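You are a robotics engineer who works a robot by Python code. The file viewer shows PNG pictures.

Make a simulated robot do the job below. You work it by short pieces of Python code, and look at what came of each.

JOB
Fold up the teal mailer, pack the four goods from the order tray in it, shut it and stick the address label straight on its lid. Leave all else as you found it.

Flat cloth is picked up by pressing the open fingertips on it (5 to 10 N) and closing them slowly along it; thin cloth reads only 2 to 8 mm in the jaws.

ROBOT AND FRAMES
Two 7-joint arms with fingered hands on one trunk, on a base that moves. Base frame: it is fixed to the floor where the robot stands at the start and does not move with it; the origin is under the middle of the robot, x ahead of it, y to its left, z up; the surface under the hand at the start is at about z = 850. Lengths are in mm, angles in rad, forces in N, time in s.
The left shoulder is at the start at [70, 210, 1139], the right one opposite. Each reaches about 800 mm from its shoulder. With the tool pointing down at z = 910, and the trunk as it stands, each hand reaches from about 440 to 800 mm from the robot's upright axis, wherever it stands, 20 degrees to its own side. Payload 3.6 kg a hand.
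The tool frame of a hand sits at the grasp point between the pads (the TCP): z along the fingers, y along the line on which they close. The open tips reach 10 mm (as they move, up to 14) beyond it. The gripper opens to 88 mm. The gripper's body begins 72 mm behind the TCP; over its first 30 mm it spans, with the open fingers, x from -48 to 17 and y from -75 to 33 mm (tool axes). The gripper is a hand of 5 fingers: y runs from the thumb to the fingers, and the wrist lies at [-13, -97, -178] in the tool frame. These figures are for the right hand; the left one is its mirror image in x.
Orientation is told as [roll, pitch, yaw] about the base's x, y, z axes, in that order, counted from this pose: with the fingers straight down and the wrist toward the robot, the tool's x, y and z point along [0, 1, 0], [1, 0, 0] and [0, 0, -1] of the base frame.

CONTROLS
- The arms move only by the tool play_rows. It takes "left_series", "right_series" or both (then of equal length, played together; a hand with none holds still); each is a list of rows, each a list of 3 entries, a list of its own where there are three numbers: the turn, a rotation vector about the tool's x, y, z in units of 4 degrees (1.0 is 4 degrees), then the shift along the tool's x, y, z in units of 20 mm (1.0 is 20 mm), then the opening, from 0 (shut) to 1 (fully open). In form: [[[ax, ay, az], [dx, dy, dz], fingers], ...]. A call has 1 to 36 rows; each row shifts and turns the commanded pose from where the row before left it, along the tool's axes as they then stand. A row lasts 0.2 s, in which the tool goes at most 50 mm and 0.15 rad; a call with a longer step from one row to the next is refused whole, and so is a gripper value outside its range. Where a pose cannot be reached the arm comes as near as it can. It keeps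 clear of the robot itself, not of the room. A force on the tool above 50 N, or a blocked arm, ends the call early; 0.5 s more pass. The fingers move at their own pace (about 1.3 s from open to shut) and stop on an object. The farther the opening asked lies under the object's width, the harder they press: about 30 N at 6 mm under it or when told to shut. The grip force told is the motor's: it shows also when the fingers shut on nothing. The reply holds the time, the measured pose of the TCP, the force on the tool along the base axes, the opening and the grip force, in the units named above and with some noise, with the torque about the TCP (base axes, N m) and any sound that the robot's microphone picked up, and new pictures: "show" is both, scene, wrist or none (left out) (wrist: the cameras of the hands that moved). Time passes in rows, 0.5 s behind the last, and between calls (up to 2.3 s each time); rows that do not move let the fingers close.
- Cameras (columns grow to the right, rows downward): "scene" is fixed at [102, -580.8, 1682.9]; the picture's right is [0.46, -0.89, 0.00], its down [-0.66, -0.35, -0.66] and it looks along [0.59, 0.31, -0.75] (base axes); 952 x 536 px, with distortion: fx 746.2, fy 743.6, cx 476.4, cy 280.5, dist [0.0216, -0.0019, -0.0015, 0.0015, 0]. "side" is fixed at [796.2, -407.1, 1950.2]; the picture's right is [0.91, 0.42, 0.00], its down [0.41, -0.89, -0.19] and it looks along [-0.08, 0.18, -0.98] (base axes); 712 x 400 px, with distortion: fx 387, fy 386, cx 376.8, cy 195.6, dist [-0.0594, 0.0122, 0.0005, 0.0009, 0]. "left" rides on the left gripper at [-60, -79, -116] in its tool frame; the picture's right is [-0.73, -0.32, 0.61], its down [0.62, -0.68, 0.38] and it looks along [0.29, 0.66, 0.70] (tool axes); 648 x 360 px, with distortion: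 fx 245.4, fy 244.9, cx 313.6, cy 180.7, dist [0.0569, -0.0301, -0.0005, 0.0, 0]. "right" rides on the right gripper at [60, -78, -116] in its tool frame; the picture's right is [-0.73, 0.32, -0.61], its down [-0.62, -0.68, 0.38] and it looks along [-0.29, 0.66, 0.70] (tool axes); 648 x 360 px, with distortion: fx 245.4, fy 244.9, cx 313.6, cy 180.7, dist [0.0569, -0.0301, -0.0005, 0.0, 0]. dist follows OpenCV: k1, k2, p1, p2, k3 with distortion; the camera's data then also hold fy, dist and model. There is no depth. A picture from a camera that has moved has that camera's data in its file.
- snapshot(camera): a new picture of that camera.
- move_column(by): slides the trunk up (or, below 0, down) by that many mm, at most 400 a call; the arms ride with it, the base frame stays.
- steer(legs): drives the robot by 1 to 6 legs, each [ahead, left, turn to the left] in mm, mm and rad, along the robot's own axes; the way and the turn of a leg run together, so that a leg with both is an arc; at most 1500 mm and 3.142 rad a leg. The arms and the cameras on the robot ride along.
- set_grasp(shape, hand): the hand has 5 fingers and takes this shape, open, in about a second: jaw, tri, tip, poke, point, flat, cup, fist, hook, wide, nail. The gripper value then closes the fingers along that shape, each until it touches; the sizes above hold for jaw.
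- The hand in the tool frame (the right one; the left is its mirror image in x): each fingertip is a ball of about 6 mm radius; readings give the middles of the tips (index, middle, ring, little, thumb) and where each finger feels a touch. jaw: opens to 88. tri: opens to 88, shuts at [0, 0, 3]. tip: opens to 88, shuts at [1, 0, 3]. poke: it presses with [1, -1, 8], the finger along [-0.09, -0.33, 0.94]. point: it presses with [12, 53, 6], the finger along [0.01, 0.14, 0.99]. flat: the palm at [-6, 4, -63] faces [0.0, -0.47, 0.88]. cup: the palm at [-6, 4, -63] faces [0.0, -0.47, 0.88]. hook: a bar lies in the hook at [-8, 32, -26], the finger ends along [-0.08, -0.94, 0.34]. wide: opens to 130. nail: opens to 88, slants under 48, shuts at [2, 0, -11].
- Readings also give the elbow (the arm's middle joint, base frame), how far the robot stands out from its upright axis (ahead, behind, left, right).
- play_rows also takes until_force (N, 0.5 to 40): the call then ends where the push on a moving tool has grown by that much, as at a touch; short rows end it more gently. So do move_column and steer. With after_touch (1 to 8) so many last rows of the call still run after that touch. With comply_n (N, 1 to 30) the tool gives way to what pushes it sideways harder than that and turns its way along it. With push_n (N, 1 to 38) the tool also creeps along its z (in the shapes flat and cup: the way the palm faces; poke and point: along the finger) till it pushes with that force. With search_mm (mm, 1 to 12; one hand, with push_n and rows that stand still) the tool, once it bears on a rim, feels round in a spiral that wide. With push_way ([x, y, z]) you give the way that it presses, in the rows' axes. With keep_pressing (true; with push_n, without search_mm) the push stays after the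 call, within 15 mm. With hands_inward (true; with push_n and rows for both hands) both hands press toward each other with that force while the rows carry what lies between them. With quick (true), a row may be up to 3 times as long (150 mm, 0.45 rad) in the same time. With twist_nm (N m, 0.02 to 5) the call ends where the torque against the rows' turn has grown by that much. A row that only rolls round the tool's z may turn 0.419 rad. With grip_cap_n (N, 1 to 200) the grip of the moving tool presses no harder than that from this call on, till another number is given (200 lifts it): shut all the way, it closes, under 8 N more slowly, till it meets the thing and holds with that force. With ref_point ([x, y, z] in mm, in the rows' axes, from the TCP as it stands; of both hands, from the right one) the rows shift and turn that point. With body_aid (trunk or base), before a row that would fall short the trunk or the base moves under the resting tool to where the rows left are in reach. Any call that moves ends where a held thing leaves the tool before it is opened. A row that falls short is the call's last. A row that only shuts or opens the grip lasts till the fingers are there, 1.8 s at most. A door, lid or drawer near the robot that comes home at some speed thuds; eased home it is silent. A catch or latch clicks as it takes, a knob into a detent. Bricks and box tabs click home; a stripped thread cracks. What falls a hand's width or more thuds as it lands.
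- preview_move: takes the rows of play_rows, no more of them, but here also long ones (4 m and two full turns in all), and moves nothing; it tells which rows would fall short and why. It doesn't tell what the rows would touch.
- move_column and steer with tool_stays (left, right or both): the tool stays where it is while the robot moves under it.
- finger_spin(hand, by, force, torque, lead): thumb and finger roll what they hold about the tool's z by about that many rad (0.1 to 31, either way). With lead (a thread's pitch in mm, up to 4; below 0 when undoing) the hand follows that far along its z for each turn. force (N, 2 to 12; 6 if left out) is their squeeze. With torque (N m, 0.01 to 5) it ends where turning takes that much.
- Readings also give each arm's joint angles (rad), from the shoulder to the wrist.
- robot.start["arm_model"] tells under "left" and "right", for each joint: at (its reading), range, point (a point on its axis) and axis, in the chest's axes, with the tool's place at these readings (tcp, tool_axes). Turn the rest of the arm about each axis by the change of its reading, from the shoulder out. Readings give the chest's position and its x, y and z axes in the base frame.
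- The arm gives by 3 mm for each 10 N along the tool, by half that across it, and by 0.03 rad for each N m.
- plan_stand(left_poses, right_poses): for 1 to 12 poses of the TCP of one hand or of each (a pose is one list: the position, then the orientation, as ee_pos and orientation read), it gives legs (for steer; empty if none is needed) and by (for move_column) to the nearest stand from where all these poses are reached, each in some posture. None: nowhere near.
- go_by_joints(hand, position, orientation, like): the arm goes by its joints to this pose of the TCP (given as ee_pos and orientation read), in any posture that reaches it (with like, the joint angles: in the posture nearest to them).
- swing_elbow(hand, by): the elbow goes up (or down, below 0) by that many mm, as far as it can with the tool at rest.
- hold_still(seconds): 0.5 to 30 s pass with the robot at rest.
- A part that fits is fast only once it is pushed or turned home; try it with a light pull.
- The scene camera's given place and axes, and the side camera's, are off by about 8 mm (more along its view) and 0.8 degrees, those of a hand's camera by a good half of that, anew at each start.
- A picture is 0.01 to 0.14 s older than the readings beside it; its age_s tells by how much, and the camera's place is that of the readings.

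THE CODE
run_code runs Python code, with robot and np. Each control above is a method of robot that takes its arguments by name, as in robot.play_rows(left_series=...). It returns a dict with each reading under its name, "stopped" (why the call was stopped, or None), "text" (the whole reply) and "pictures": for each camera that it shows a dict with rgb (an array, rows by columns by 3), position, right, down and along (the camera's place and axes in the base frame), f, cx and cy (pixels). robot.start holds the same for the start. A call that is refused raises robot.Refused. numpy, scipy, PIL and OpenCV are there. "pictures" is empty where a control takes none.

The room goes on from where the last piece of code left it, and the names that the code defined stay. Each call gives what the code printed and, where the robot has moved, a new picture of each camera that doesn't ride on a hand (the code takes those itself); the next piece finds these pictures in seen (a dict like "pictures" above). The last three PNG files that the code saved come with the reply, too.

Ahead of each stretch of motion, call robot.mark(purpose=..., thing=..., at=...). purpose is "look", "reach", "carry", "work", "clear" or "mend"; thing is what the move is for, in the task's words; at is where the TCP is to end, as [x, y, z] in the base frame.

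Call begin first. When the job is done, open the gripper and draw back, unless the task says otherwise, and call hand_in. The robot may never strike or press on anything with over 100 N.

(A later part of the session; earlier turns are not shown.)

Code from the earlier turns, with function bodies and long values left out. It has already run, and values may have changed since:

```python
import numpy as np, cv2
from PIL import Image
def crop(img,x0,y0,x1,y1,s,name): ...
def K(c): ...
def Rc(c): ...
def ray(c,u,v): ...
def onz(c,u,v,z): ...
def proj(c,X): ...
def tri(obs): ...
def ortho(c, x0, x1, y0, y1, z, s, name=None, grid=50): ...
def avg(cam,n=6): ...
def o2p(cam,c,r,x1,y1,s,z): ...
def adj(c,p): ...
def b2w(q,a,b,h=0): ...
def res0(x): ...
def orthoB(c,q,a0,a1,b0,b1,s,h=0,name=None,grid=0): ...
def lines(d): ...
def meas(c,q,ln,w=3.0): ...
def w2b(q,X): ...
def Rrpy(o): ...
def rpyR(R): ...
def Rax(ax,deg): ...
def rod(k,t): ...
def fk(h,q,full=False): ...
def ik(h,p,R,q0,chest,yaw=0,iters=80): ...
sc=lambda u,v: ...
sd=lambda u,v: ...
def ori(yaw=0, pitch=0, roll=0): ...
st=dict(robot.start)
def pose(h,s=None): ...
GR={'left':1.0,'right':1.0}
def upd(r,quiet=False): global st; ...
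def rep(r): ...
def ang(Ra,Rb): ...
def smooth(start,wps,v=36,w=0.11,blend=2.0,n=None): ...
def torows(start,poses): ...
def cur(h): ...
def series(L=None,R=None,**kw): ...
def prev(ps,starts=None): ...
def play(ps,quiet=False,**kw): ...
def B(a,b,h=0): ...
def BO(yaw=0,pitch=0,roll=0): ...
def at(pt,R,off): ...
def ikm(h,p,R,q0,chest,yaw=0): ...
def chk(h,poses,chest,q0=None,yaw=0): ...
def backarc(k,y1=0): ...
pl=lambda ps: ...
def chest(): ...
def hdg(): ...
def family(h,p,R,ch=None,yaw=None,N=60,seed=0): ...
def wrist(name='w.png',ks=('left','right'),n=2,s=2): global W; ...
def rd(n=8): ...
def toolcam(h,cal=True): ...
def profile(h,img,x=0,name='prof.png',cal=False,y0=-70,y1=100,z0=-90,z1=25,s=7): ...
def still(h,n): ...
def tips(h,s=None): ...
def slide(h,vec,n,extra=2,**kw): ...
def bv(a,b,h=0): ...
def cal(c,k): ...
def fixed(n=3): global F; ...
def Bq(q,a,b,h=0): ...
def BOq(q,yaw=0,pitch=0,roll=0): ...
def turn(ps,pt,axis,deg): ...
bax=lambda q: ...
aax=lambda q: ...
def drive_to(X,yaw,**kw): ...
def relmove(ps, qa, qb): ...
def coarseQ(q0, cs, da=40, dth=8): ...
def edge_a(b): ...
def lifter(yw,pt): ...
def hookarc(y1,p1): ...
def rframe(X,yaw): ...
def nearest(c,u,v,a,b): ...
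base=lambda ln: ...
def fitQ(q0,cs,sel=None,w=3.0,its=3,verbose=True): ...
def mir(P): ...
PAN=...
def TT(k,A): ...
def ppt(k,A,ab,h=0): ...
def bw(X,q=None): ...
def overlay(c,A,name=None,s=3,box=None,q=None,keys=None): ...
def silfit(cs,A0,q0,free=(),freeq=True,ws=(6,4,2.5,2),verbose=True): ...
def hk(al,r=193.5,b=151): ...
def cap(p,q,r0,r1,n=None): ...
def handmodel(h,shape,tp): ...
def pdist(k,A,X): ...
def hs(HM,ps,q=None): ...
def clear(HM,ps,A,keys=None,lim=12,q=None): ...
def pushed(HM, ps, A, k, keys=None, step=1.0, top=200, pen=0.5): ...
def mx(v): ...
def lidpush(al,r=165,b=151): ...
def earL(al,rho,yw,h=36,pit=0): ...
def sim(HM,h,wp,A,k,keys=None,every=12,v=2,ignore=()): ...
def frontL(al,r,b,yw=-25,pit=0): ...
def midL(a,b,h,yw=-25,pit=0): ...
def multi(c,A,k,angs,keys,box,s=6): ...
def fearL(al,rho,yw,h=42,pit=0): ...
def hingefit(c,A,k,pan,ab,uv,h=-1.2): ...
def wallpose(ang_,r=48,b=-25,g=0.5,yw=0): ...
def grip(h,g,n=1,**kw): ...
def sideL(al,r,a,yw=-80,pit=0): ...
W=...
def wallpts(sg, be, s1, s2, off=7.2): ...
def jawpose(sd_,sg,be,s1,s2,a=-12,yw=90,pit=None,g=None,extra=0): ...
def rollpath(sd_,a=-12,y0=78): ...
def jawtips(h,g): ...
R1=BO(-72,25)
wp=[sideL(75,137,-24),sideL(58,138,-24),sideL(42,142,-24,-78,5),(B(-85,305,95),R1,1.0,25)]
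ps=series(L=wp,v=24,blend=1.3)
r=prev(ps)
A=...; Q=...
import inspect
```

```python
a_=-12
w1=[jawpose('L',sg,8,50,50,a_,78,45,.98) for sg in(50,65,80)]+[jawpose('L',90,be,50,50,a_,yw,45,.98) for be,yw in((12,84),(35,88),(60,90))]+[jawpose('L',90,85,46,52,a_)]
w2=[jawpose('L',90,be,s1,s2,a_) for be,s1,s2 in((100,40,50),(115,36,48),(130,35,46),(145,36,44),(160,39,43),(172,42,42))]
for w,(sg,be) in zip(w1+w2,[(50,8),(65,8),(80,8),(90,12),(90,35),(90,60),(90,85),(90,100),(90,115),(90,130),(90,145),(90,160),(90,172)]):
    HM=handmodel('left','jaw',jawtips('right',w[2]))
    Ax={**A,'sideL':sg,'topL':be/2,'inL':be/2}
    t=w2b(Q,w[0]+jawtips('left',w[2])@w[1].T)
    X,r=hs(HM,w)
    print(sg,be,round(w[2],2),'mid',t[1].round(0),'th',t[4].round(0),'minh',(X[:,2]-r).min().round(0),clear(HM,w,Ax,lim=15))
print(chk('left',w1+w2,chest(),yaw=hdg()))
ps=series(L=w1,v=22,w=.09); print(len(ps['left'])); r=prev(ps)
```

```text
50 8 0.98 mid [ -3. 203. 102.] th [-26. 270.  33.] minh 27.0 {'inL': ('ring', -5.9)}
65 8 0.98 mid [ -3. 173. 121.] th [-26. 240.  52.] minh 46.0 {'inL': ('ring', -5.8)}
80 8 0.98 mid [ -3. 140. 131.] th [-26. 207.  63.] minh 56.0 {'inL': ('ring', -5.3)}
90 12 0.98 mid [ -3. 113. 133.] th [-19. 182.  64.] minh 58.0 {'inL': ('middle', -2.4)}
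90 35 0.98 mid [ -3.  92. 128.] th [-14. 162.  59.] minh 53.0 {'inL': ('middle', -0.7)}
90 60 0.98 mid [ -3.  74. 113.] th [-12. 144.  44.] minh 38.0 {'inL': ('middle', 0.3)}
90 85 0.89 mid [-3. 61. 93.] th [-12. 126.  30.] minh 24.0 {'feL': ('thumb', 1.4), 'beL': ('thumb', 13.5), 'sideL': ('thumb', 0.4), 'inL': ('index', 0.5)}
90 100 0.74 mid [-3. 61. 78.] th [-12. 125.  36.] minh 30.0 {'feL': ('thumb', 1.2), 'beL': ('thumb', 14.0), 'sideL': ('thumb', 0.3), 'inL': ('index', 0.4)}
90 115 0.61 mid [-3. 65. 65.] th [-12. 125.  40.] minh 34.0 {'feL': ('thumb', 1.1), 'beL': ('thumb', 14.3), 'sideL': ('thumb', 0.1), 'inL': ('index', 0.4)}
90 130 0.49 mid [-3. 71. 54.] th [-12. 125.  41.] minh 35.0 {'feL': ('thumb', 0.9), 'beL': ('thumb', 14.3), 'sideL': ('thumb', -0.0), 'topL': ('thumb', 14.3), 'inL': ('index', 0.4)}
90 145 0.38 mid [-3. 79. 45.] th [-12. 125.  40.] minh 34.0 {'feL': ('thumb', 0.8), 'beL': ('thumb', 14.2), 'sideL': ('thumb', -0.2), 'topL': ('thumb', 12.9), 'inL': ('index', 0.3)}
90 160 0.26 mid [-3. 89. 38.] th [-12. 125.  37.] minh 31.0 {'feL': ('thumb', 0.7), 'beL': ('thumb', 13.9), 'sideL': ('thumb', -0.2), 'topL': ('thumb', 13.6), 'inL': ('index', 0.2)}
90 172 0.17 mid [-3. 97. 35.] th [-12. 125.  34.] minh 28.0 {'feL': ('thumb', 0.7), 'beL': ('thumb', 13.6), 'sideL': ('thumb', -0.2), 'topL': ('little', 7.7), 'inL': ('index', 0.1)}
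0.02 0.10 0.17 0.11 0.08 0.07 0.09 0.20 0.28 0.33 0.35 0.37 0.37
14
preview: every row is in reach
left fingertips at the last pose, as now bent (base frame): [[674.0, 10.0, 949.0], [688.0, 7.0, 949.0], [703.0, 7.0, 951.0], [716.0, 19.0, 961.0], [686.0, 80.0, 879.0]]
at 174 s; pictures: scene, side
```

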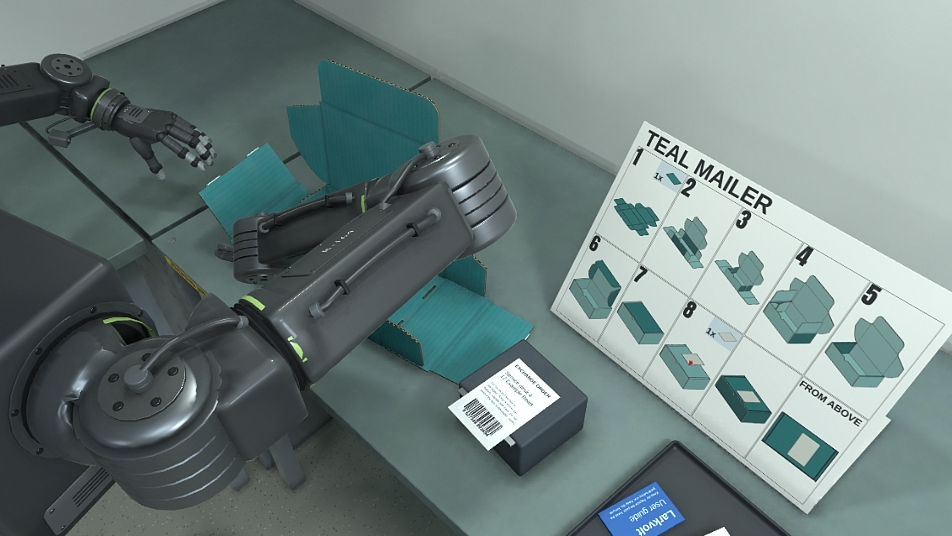

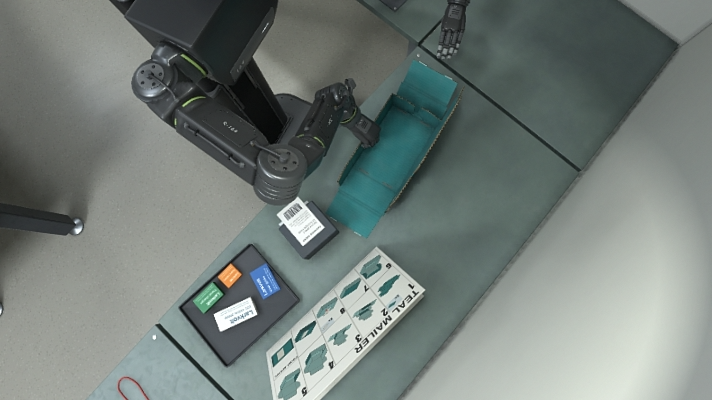

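```python
robot.mark(purpose='work',thing='left side wall of the teal mailer',at=w1[-1][0].round(0).tolist())
r=play(ps)
print(r['text'])
fixed(); A.update(sideL=90,topL=42,inL=42,feL=90,beL=90)
overlay(F['side'],A,'b.png',s=5)
wrist('c.png')
crop(F['scene']['rgb'],100,40,480,330,3.5,'a.png')
```

```text
t 177.6 stopped: None
  L [684.3, 44.2, 915.9] box [-11.1  94.6  63.5] rpy [ -0.1 -45.1 -96. ] F [0.4, 1.5, 1.9] w 76.6 g 0.0
  R [607.7, -67.2, 897.5] box [-75.4 -24.3  45.1] rpy [ 0.3  2.6 -2.5] F [-0.6, -2.4, 11.2] w 0.0 g 21.6
   | left_touch: [[-5.0, 42.0, 6.5], [9.0, 42.5, 7.3], -, -, -]
   | right_still pressing with: 11
   | right_touch: [[7.9, 1.1, 3.3], [-8.6, -0.1, 2.6], [-23.3, -0.6, -0.3], [-36.1, -2.4, -9.8], [-0.3, -3.3, 2.0]]
   | left joints allow a turn about the tool's z of: [0.175, -1.222]
time_s: 177.6
left_ee_pos: [684.3, 44.2, 915.9]
left_orientation: [-0.001, -0.788, -1.676]
left_force: [0.4, 1.5, 1.9]
left_ft_torque: [-0.1, 0.03, 0.05]
left_grip_width: 76.6
left_grasp_force: 0.0
left_shape: jaw
left_fingertips: [[-5.1, 45.7, 2.7], [9.7, 44.0, 2.7], [23.0, 45.8, 0.2], [36.0, 44.7, -14.3], [0.7, -46.3, 2.0]]
left_touch: [[-5.0, 42.0, 6.5], [9.0, 42.5, 7.3], -, -, -]
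left_joint angles: [0.747, 0.62, -0.972, 1.087, 2.477, -1.281, -1.796]
left_elbow: [446.4, 313.5, 1063.1]
right_ee_pos: [607.7, -67.2, 897.5]
right_orientation: [0.005, 0.045, -0.043]
right_force: [-0.6, -2.4, 11.2]
right_still pressing with: 11
right_ft_torque: [-0.01, -0.02, 0.07]
right_grip_width: 0.0
right_grasp_force: 21.6
right_shape: jaw
right_fingertips: [[6.2, 3.8, 3.8], [-9.0, 3.7, 2.7], [-22.4, 3.2, -1.1], [-36.2, 1.6, -11.6], [1.0, -5.5, 1.8]]
right_touch: [[7.9, 1.1, 3.3], [-8.6, -0.1, 2.6], [-23.3, -0.6, -0.3], [-36.1, -2.4, -9.8], [-0.3, -3.3, 2.0]]
right_joint angles: [1.602, 0.255, -2.175, 2.007, 0.71, -1.257, 2.094]
right_elbow: [538.8, -322.4, 1236.3]
left joints allow a turn about the tool's z of: [0.175, -1.222]
trunk travel left (down, up): [-780.0, 160.0]
robot x, y, heading: [175.2, -46.0, -0.03]
stands out: [578.0, 267.0, 443.0, 331.0]
chest position: [177.9, -46.9, 1244.1]
chest axes: [[0.9996, -0.028, -0.0016], [0.028, 0.9996, -0.0006], [0.0016, 0.0005, 1.0]]
at 178 s; pictures: scene, side, b.png, c.png, a.png
```

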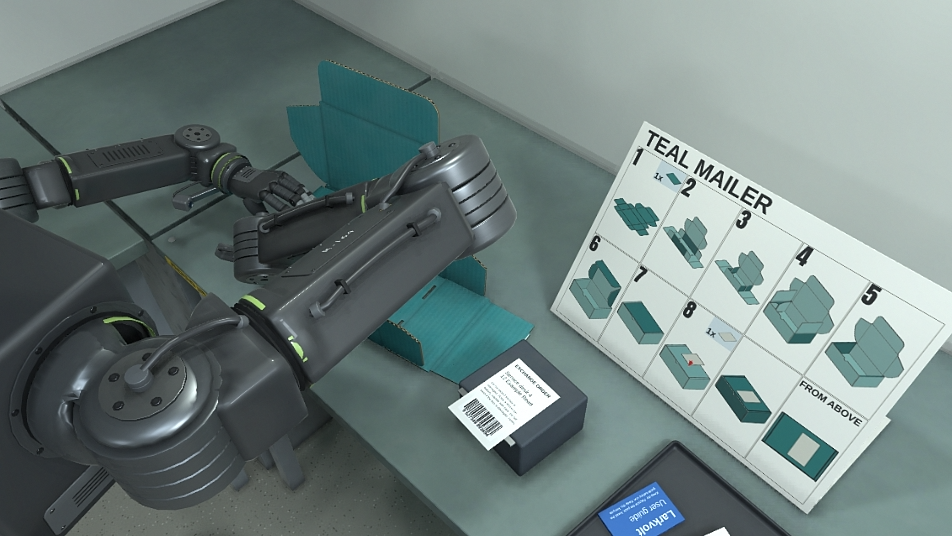

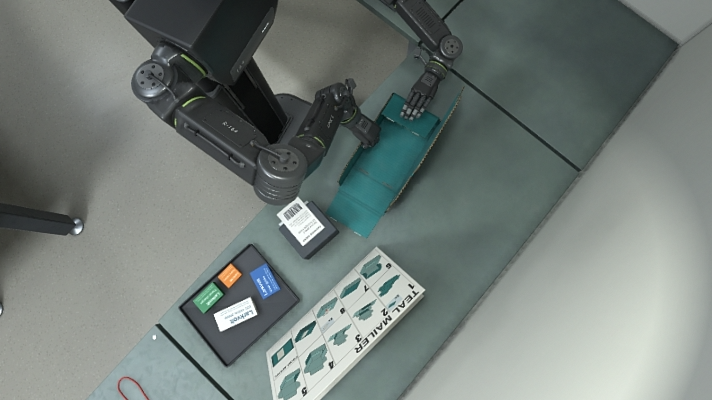

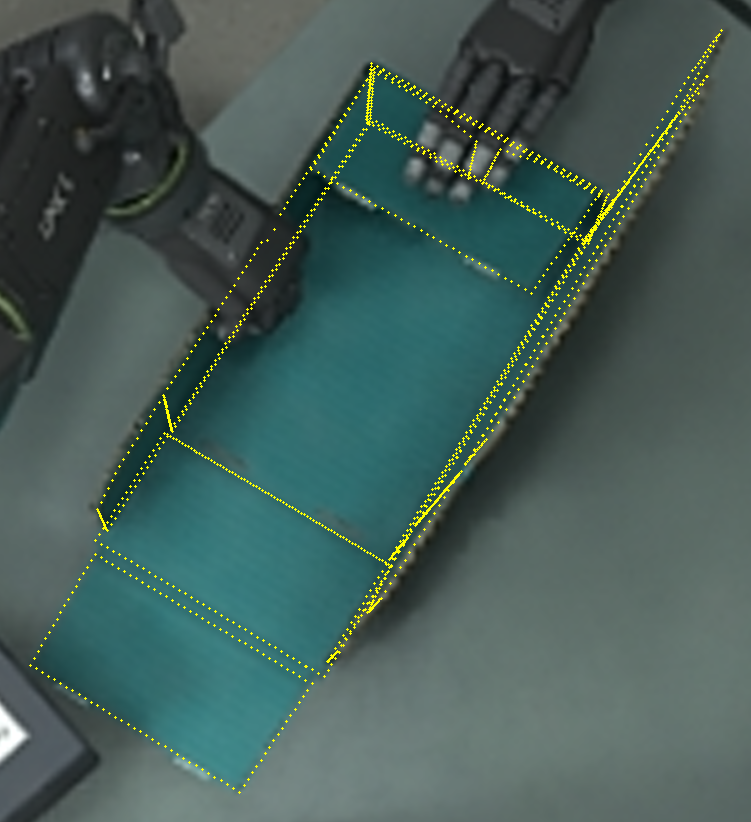

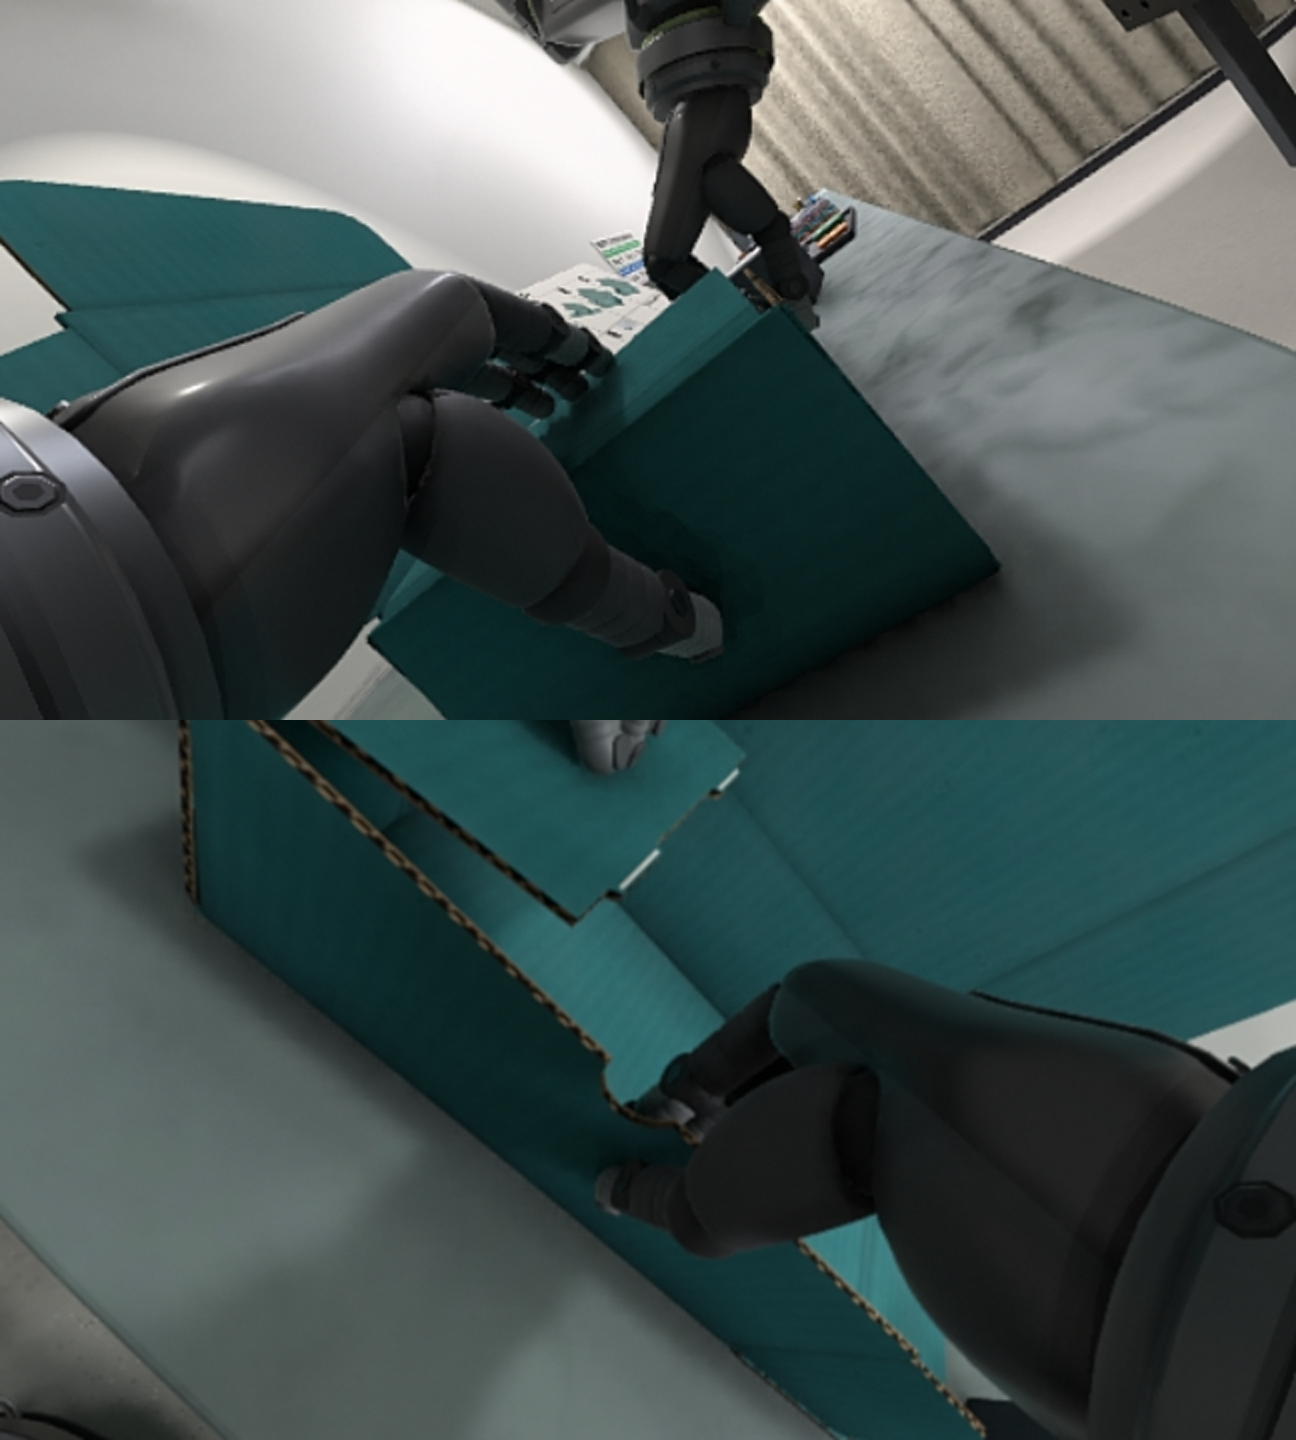

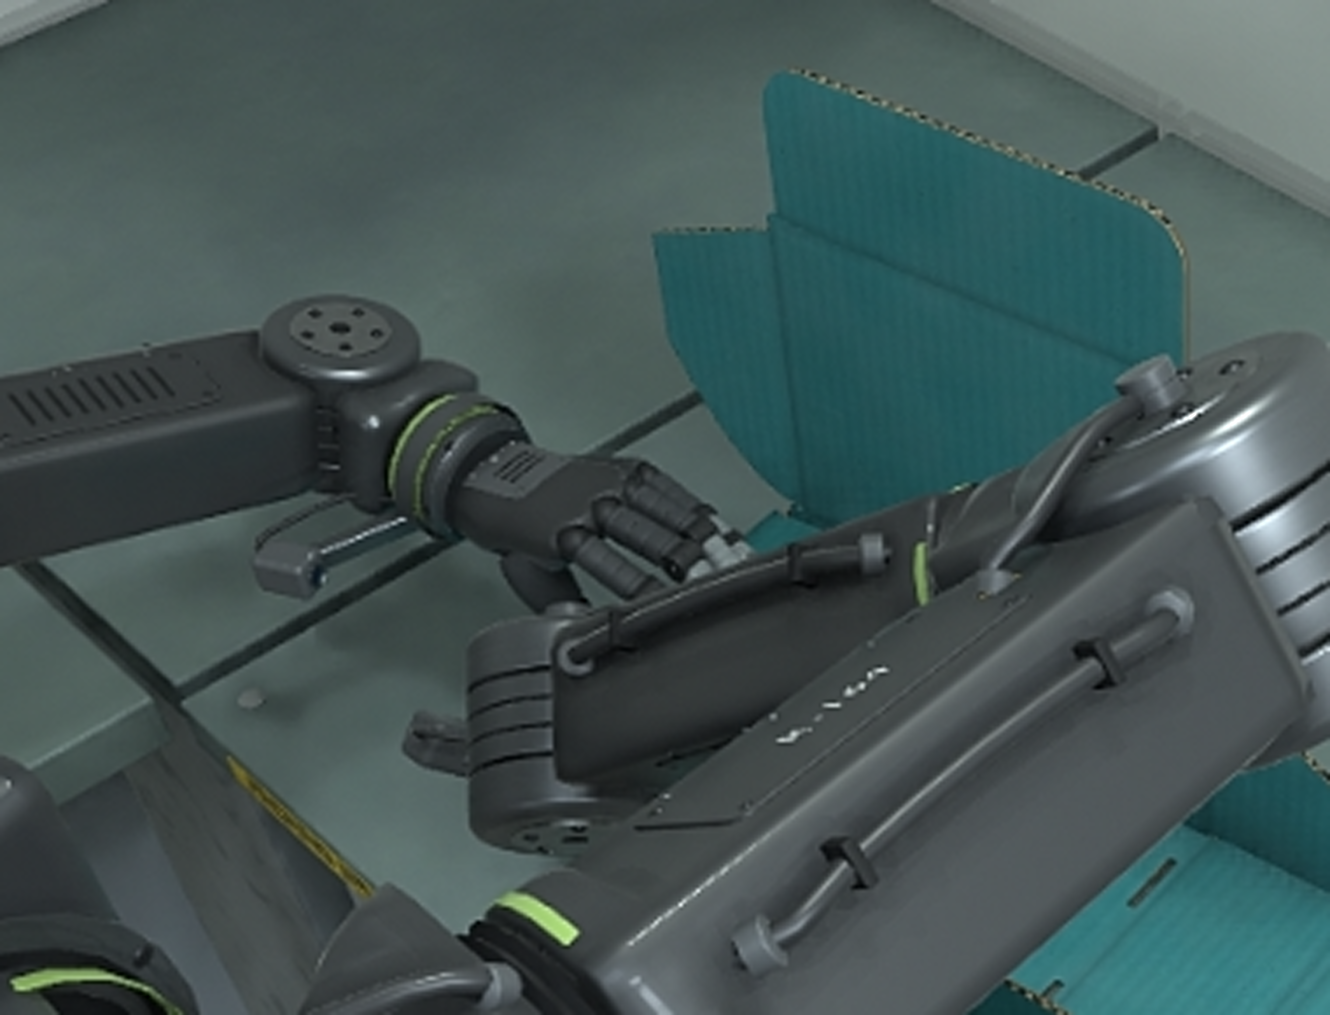

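```python
ps=series(L=w2,v=12,w=.09); print(len(ps['left']))
robot.mark(purpose='work',thing='inner panel of the left side wall',at=w2[-1][0].round(0).tolist())
r=play(ps,grip_cap_n=25)
print(tips('left').round(1))
fixed(); A.update(topL=86,inL=86)
overlay(F['side'],A,'b.png',s=5)
wrist('c.png')
```

```text
11
t 180.4 stopped: None
  L [683.2, 60.3, 889.5] box [-13.9 110.5  37.1] rpy [ -0.1  -3.4 -96.3] F [-0.5, -3.1, 0.7] w 46.6 g 4.8
  R [608.9, -65.9, 896.1] box [-74.3 -22.9  43.7] rpy [ 0.4  2.6 -2.5] F [-1.1, -0.6, 10.5] w 0.0 g 21.7
   | left_touch: [[-5.0, 28.0, 5.5], [8.7, 29.2, 6.1], -, -, -]
   | right_still pressing with: 11
   | right_touch: [[5.6, 0.7, 3.9], [-8.7, -0.2, 2.8], [-23.1, -2.4, -0.6], [-35.6, -2.3, -10.7], [-0.6, -2.5, 1.4]]
   | left joints allow a turn about the tool's z of: [1.047, -1.92]
[[-19.2  78.2  36.3]
 [ -5.1  76.5  36.5]
 [  8.4  77.1  38.9]
 [ 22.2  82.2  48.8]
 [-14.7 133.8  33.1]]
at 182 s; pictures: scene, side, b.png, c.png
```

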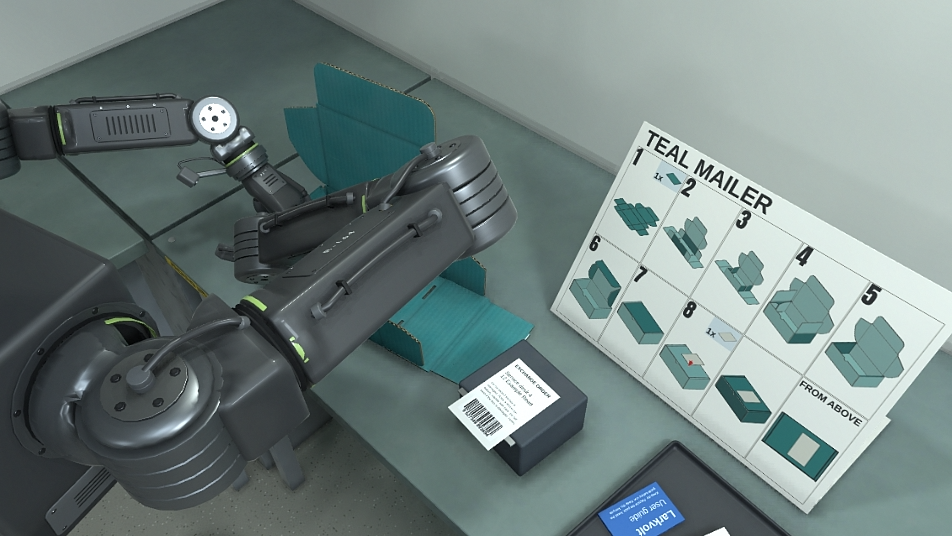

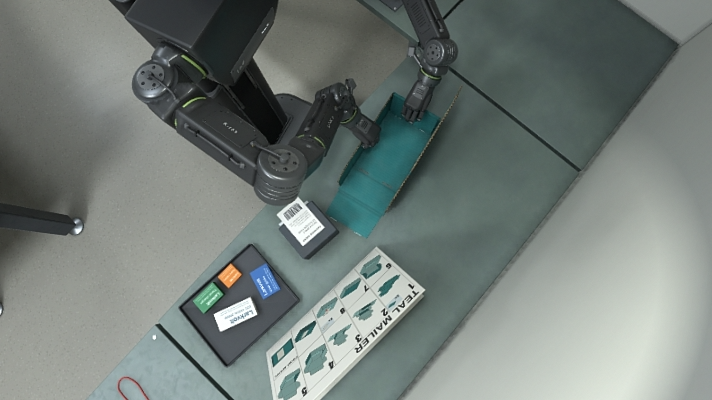

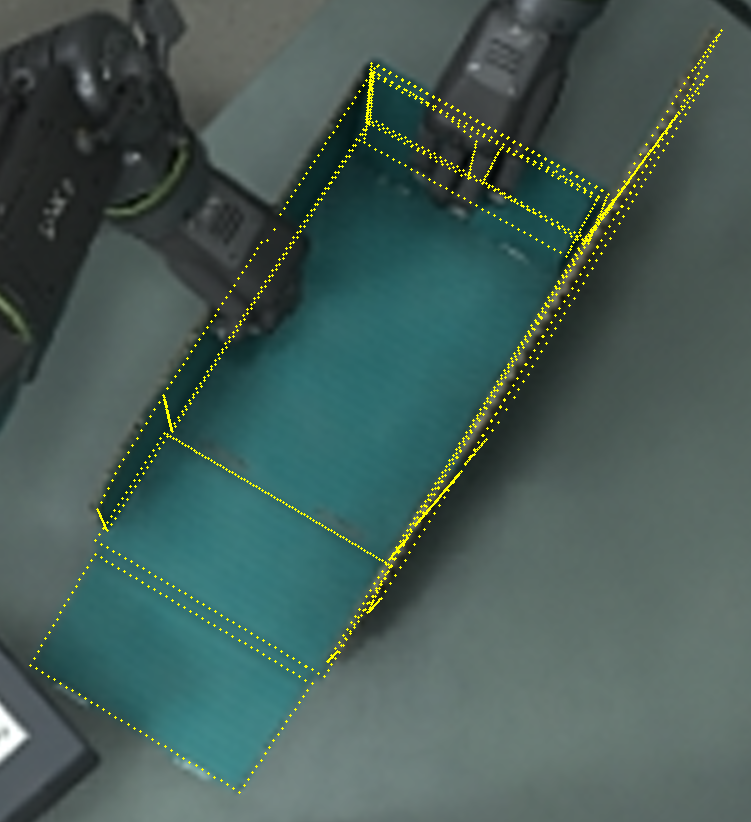

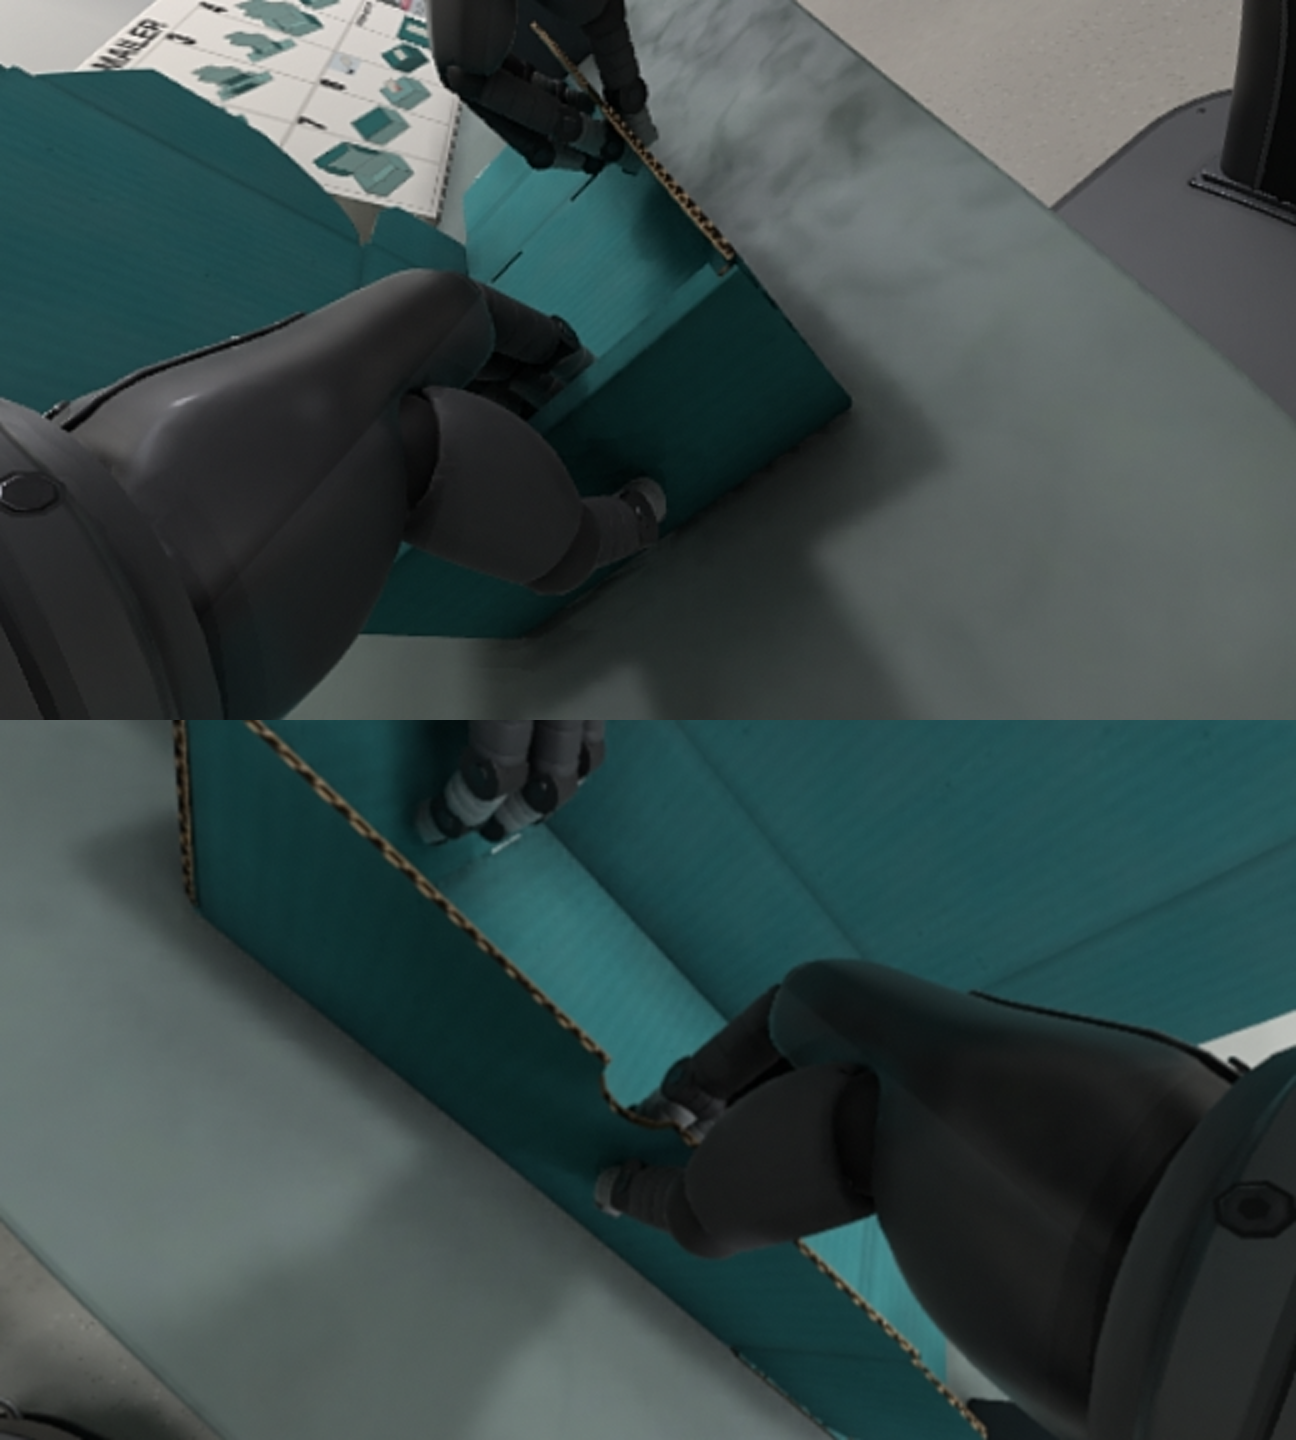

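```python
r=robot.snapshot(camera='right'); print(r['text'][:1500])
r=robot.preview_move(left_series=still('left',1)); print(r['text'])
W['right']=avg('right',3)
im=W['right']['rgb']; crop(im,120,0,360,120,6,'a.png')
crop(F['side']['rgb'],375,80,455,150,12,'b.png')
```

```text
taken
every row is in reach
left fingertips at the last pose, as now bent (base frame): [[677.0, 43.0, 888.0], [690.0, 41.0, 888.0], [703.0, 31.0, 891.0], [717.0, 39.0, 901.0], [684.0, 73.0, 889.0]]
at 182 s; pictures: scene, side, a.png, b.png
```

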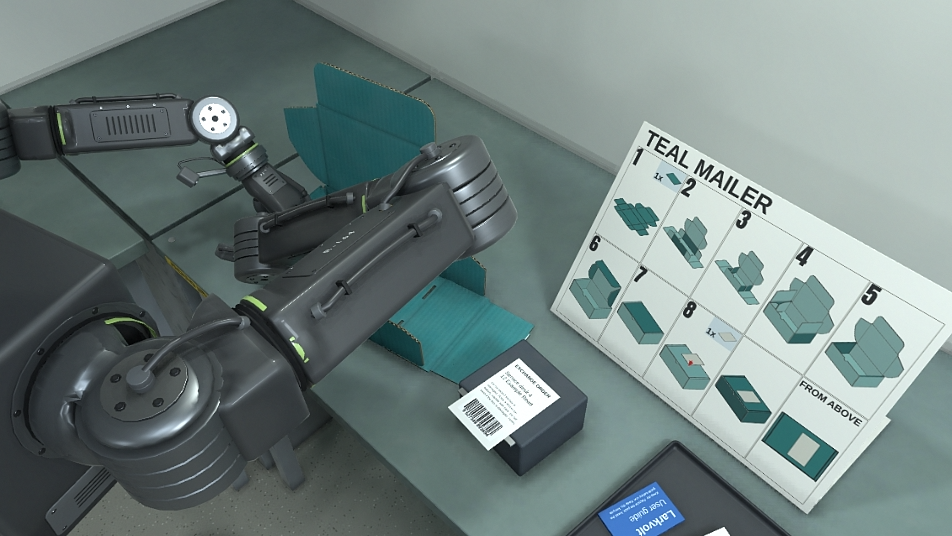

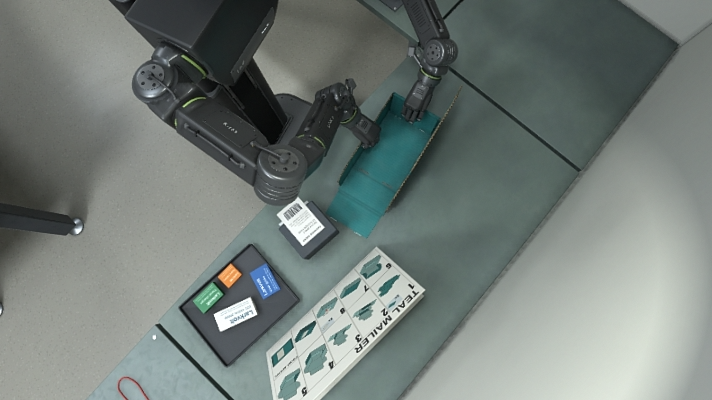

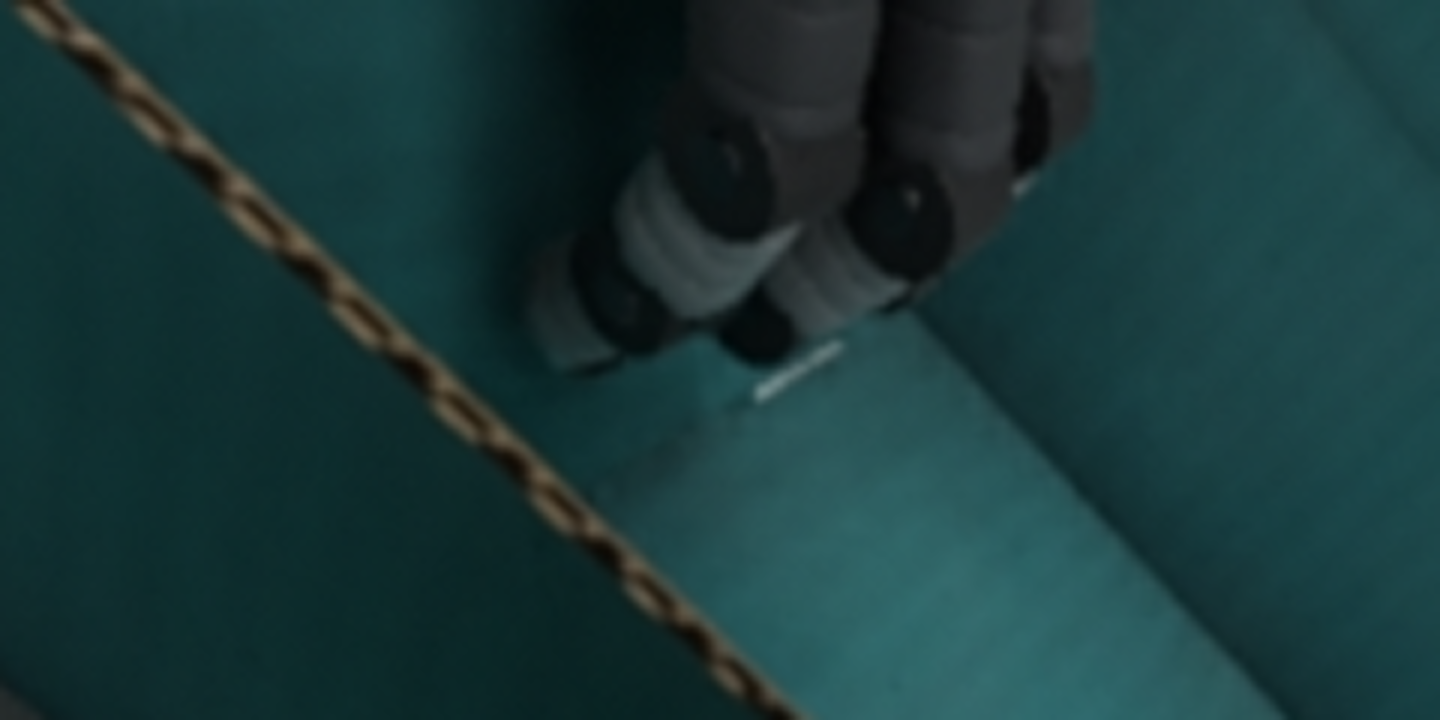

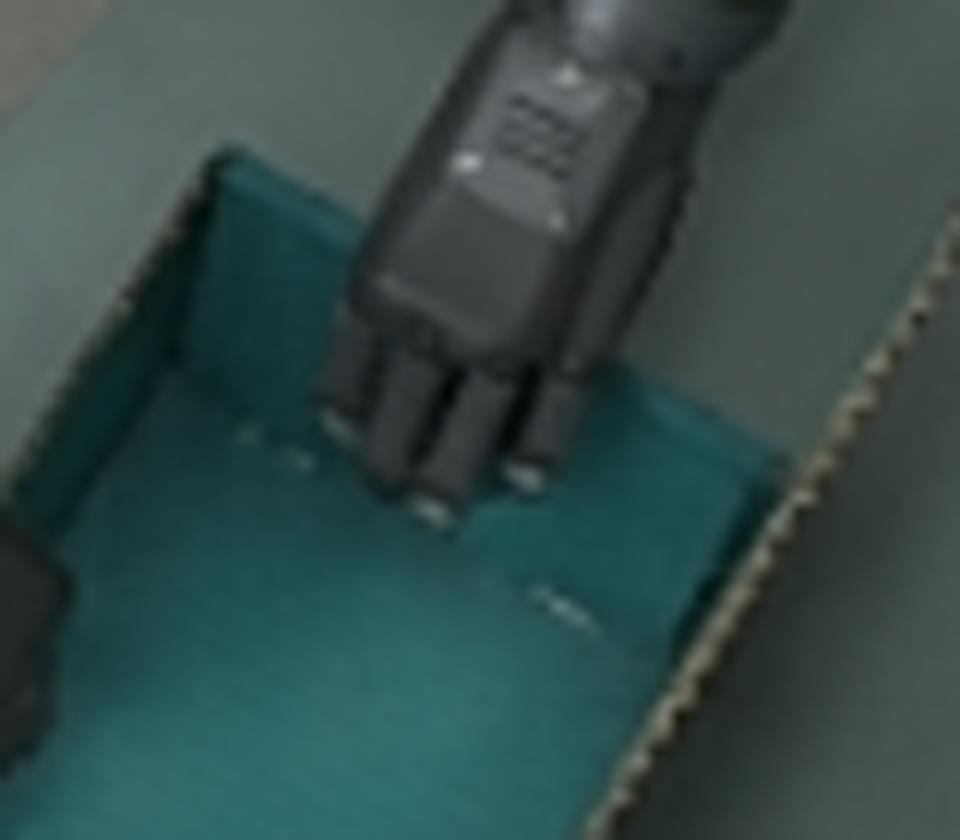

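```python
p,R=pose('left')
Rn=BO(-90,0)
tgt=B(-13,114.3,34)
ps=series(L=[(tgt,Rn,0.0)],v=2,w=.03,blend=1); ps['left']+= [ps['left'][-1]]*4
robot.mark(purpose='work',thing='tabs of the left side wall',at=tgt.round(0).tolist())
r=play(ps,grip_cap_n=30)
print(tips('left').round(1))
fixed(); A.update(topL=90,inL=90)
crop(F['side']['rgb'],375,80,455,150,12,'b.png')
wrist('c.png')
```

```text
t 184.4 stopped: None
  L [684.4, 61.9, 890.0] box [-12.9 112.2  37.6] rpy [  0.2  -0.7 -96.4] F [0.1, -4.5, 5.0] w 19.6 g 29.6
  R [608.7, -65.5, 895.8] box [-74.6 -22.5  43.4] rpy [ 0.3  2.8 -2.5] F [-0.3, 0.8, 11.3] w 0.0 g 22.2
   | left_mean force: [-0.47, -5.6, 4.93]
   | left_touch: [[-6.6, 14.3, 3.7], [9.0, 14.4, 4.0], [23.2, 13.8, 1.5], [35.6, 11.9, -8.4], [-1.1, -6.0, 1.8]]
   | right_mean force: [-0.31, 1.4, 10.49]
   | right_still pressing with: 11
   | right_touch: [[4.9, 1.8, 4.1], [-8.3, -0.3, 2.4], [-23.2, -1.2, -0.1], [-35.9, -2.4, -11.2], [0.1, -3.2, 1.9]]
   | left joints allow a turn about the tool's z of: [1.047, -3.665]
[[-19.   94.2  35.1]
 [ -4.8  94.7  34.4]
 [ 10.2  94.   38.5]
 [ 23.7  98.2  47.3]
 [-13.9 120.7  36.3]]
at 188 s; pictures: scene, side, b.png, c.png
```

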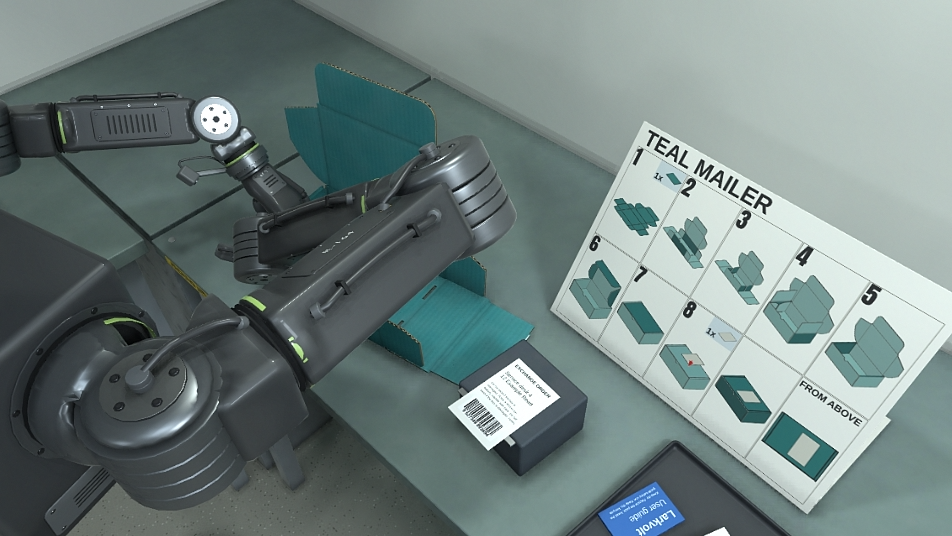

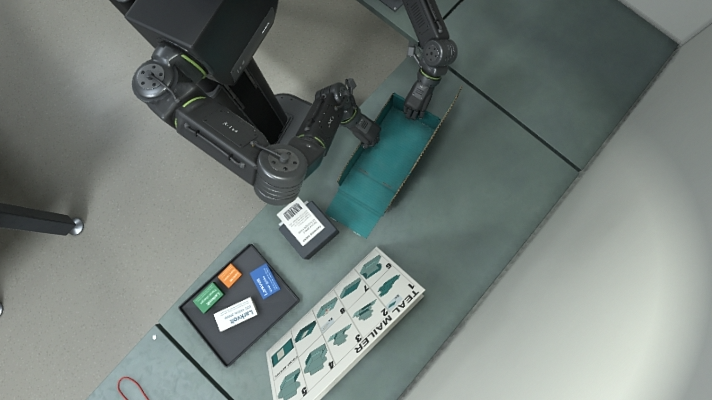

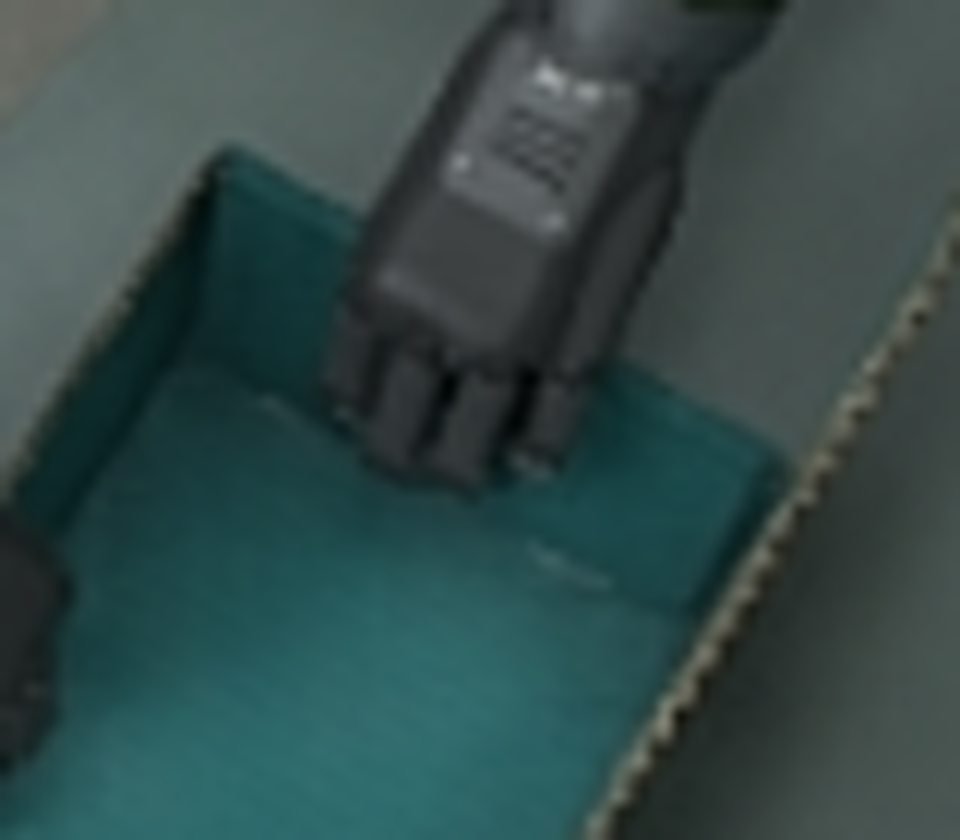

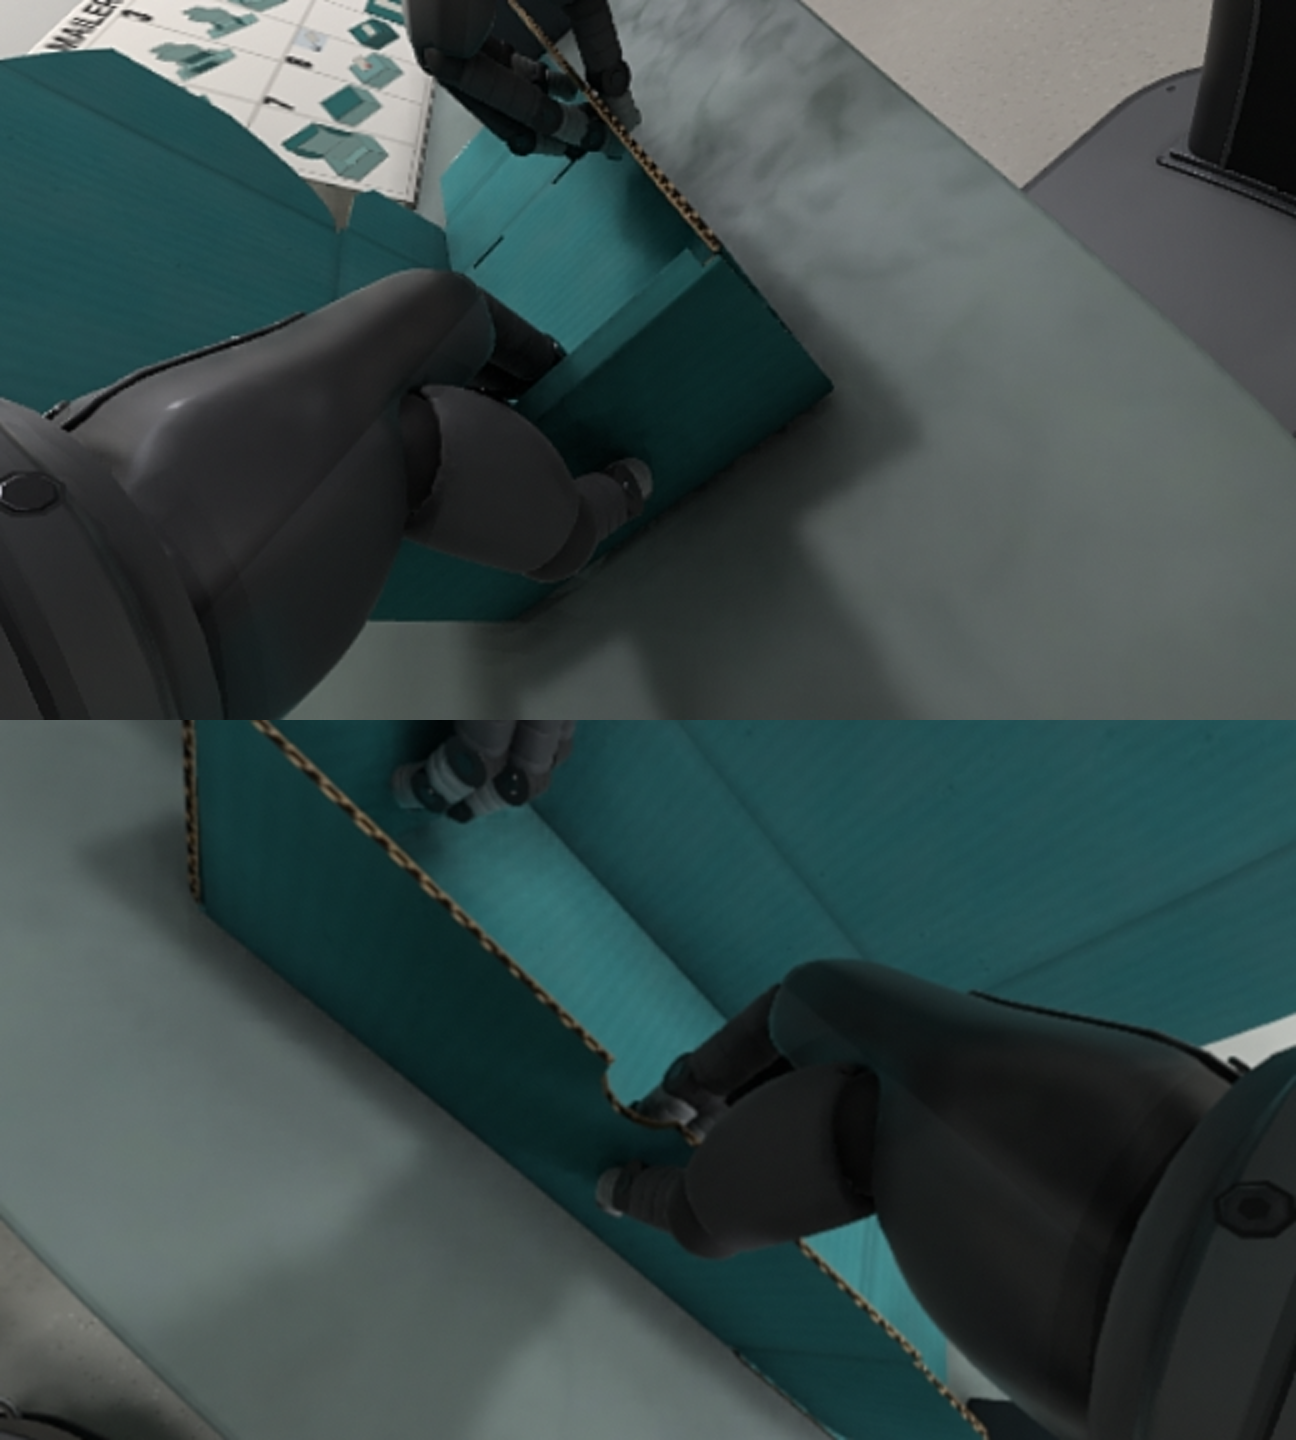

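```python
r=upd(robot.hold_still(seconds=0.5)); print(tips('left').round(1))
```

```text
t 188.3 stopped: None
  L [683.8, 64.8, 889.0] box [-13.8 115.   36.6] rpy [  0.   -0.4 -96.3] F [1.5, 0.0, 2.8] w 12.3 g 29.7
  R [608.5, -65.7, 895.8] box [-74.7 -22.8  43.4] rpy [ 0.3  2.6 -2.6] F [0.4, -0.9, 11.0] w 0.0 g 21.7
   | left_mean force: [1.94, 0.37, 2.52]
   | left_touch: [[-6.5, 8.0, 1.7], [8.9, 8.3, 2.2], [23.4, 7.7, -0.7], [36.0, 8.6, -10.1], [-1.4, -1.4, 0.0]]
   | right_mean force: [-0.1, -1.23, 10.66]
   | right_still pressing with: 11
   | right_touch: [[6.4, 0.9, 4.3], [-8.5, -0.2, 2.8], [-22.0, -1.0, -0.1], [-35.9, -2.8, -10.6], [-0.5, -2.8, 2.2]]
[[-20.6 104.1  34.7]
 [ -4.7 103.5  34.8]
 [  9.1 101.6  38.5]
 [ 22.6 102.1  47.2]
 [-14.8 119.   37. ]]
at 188 s; pictures: scene, side
```

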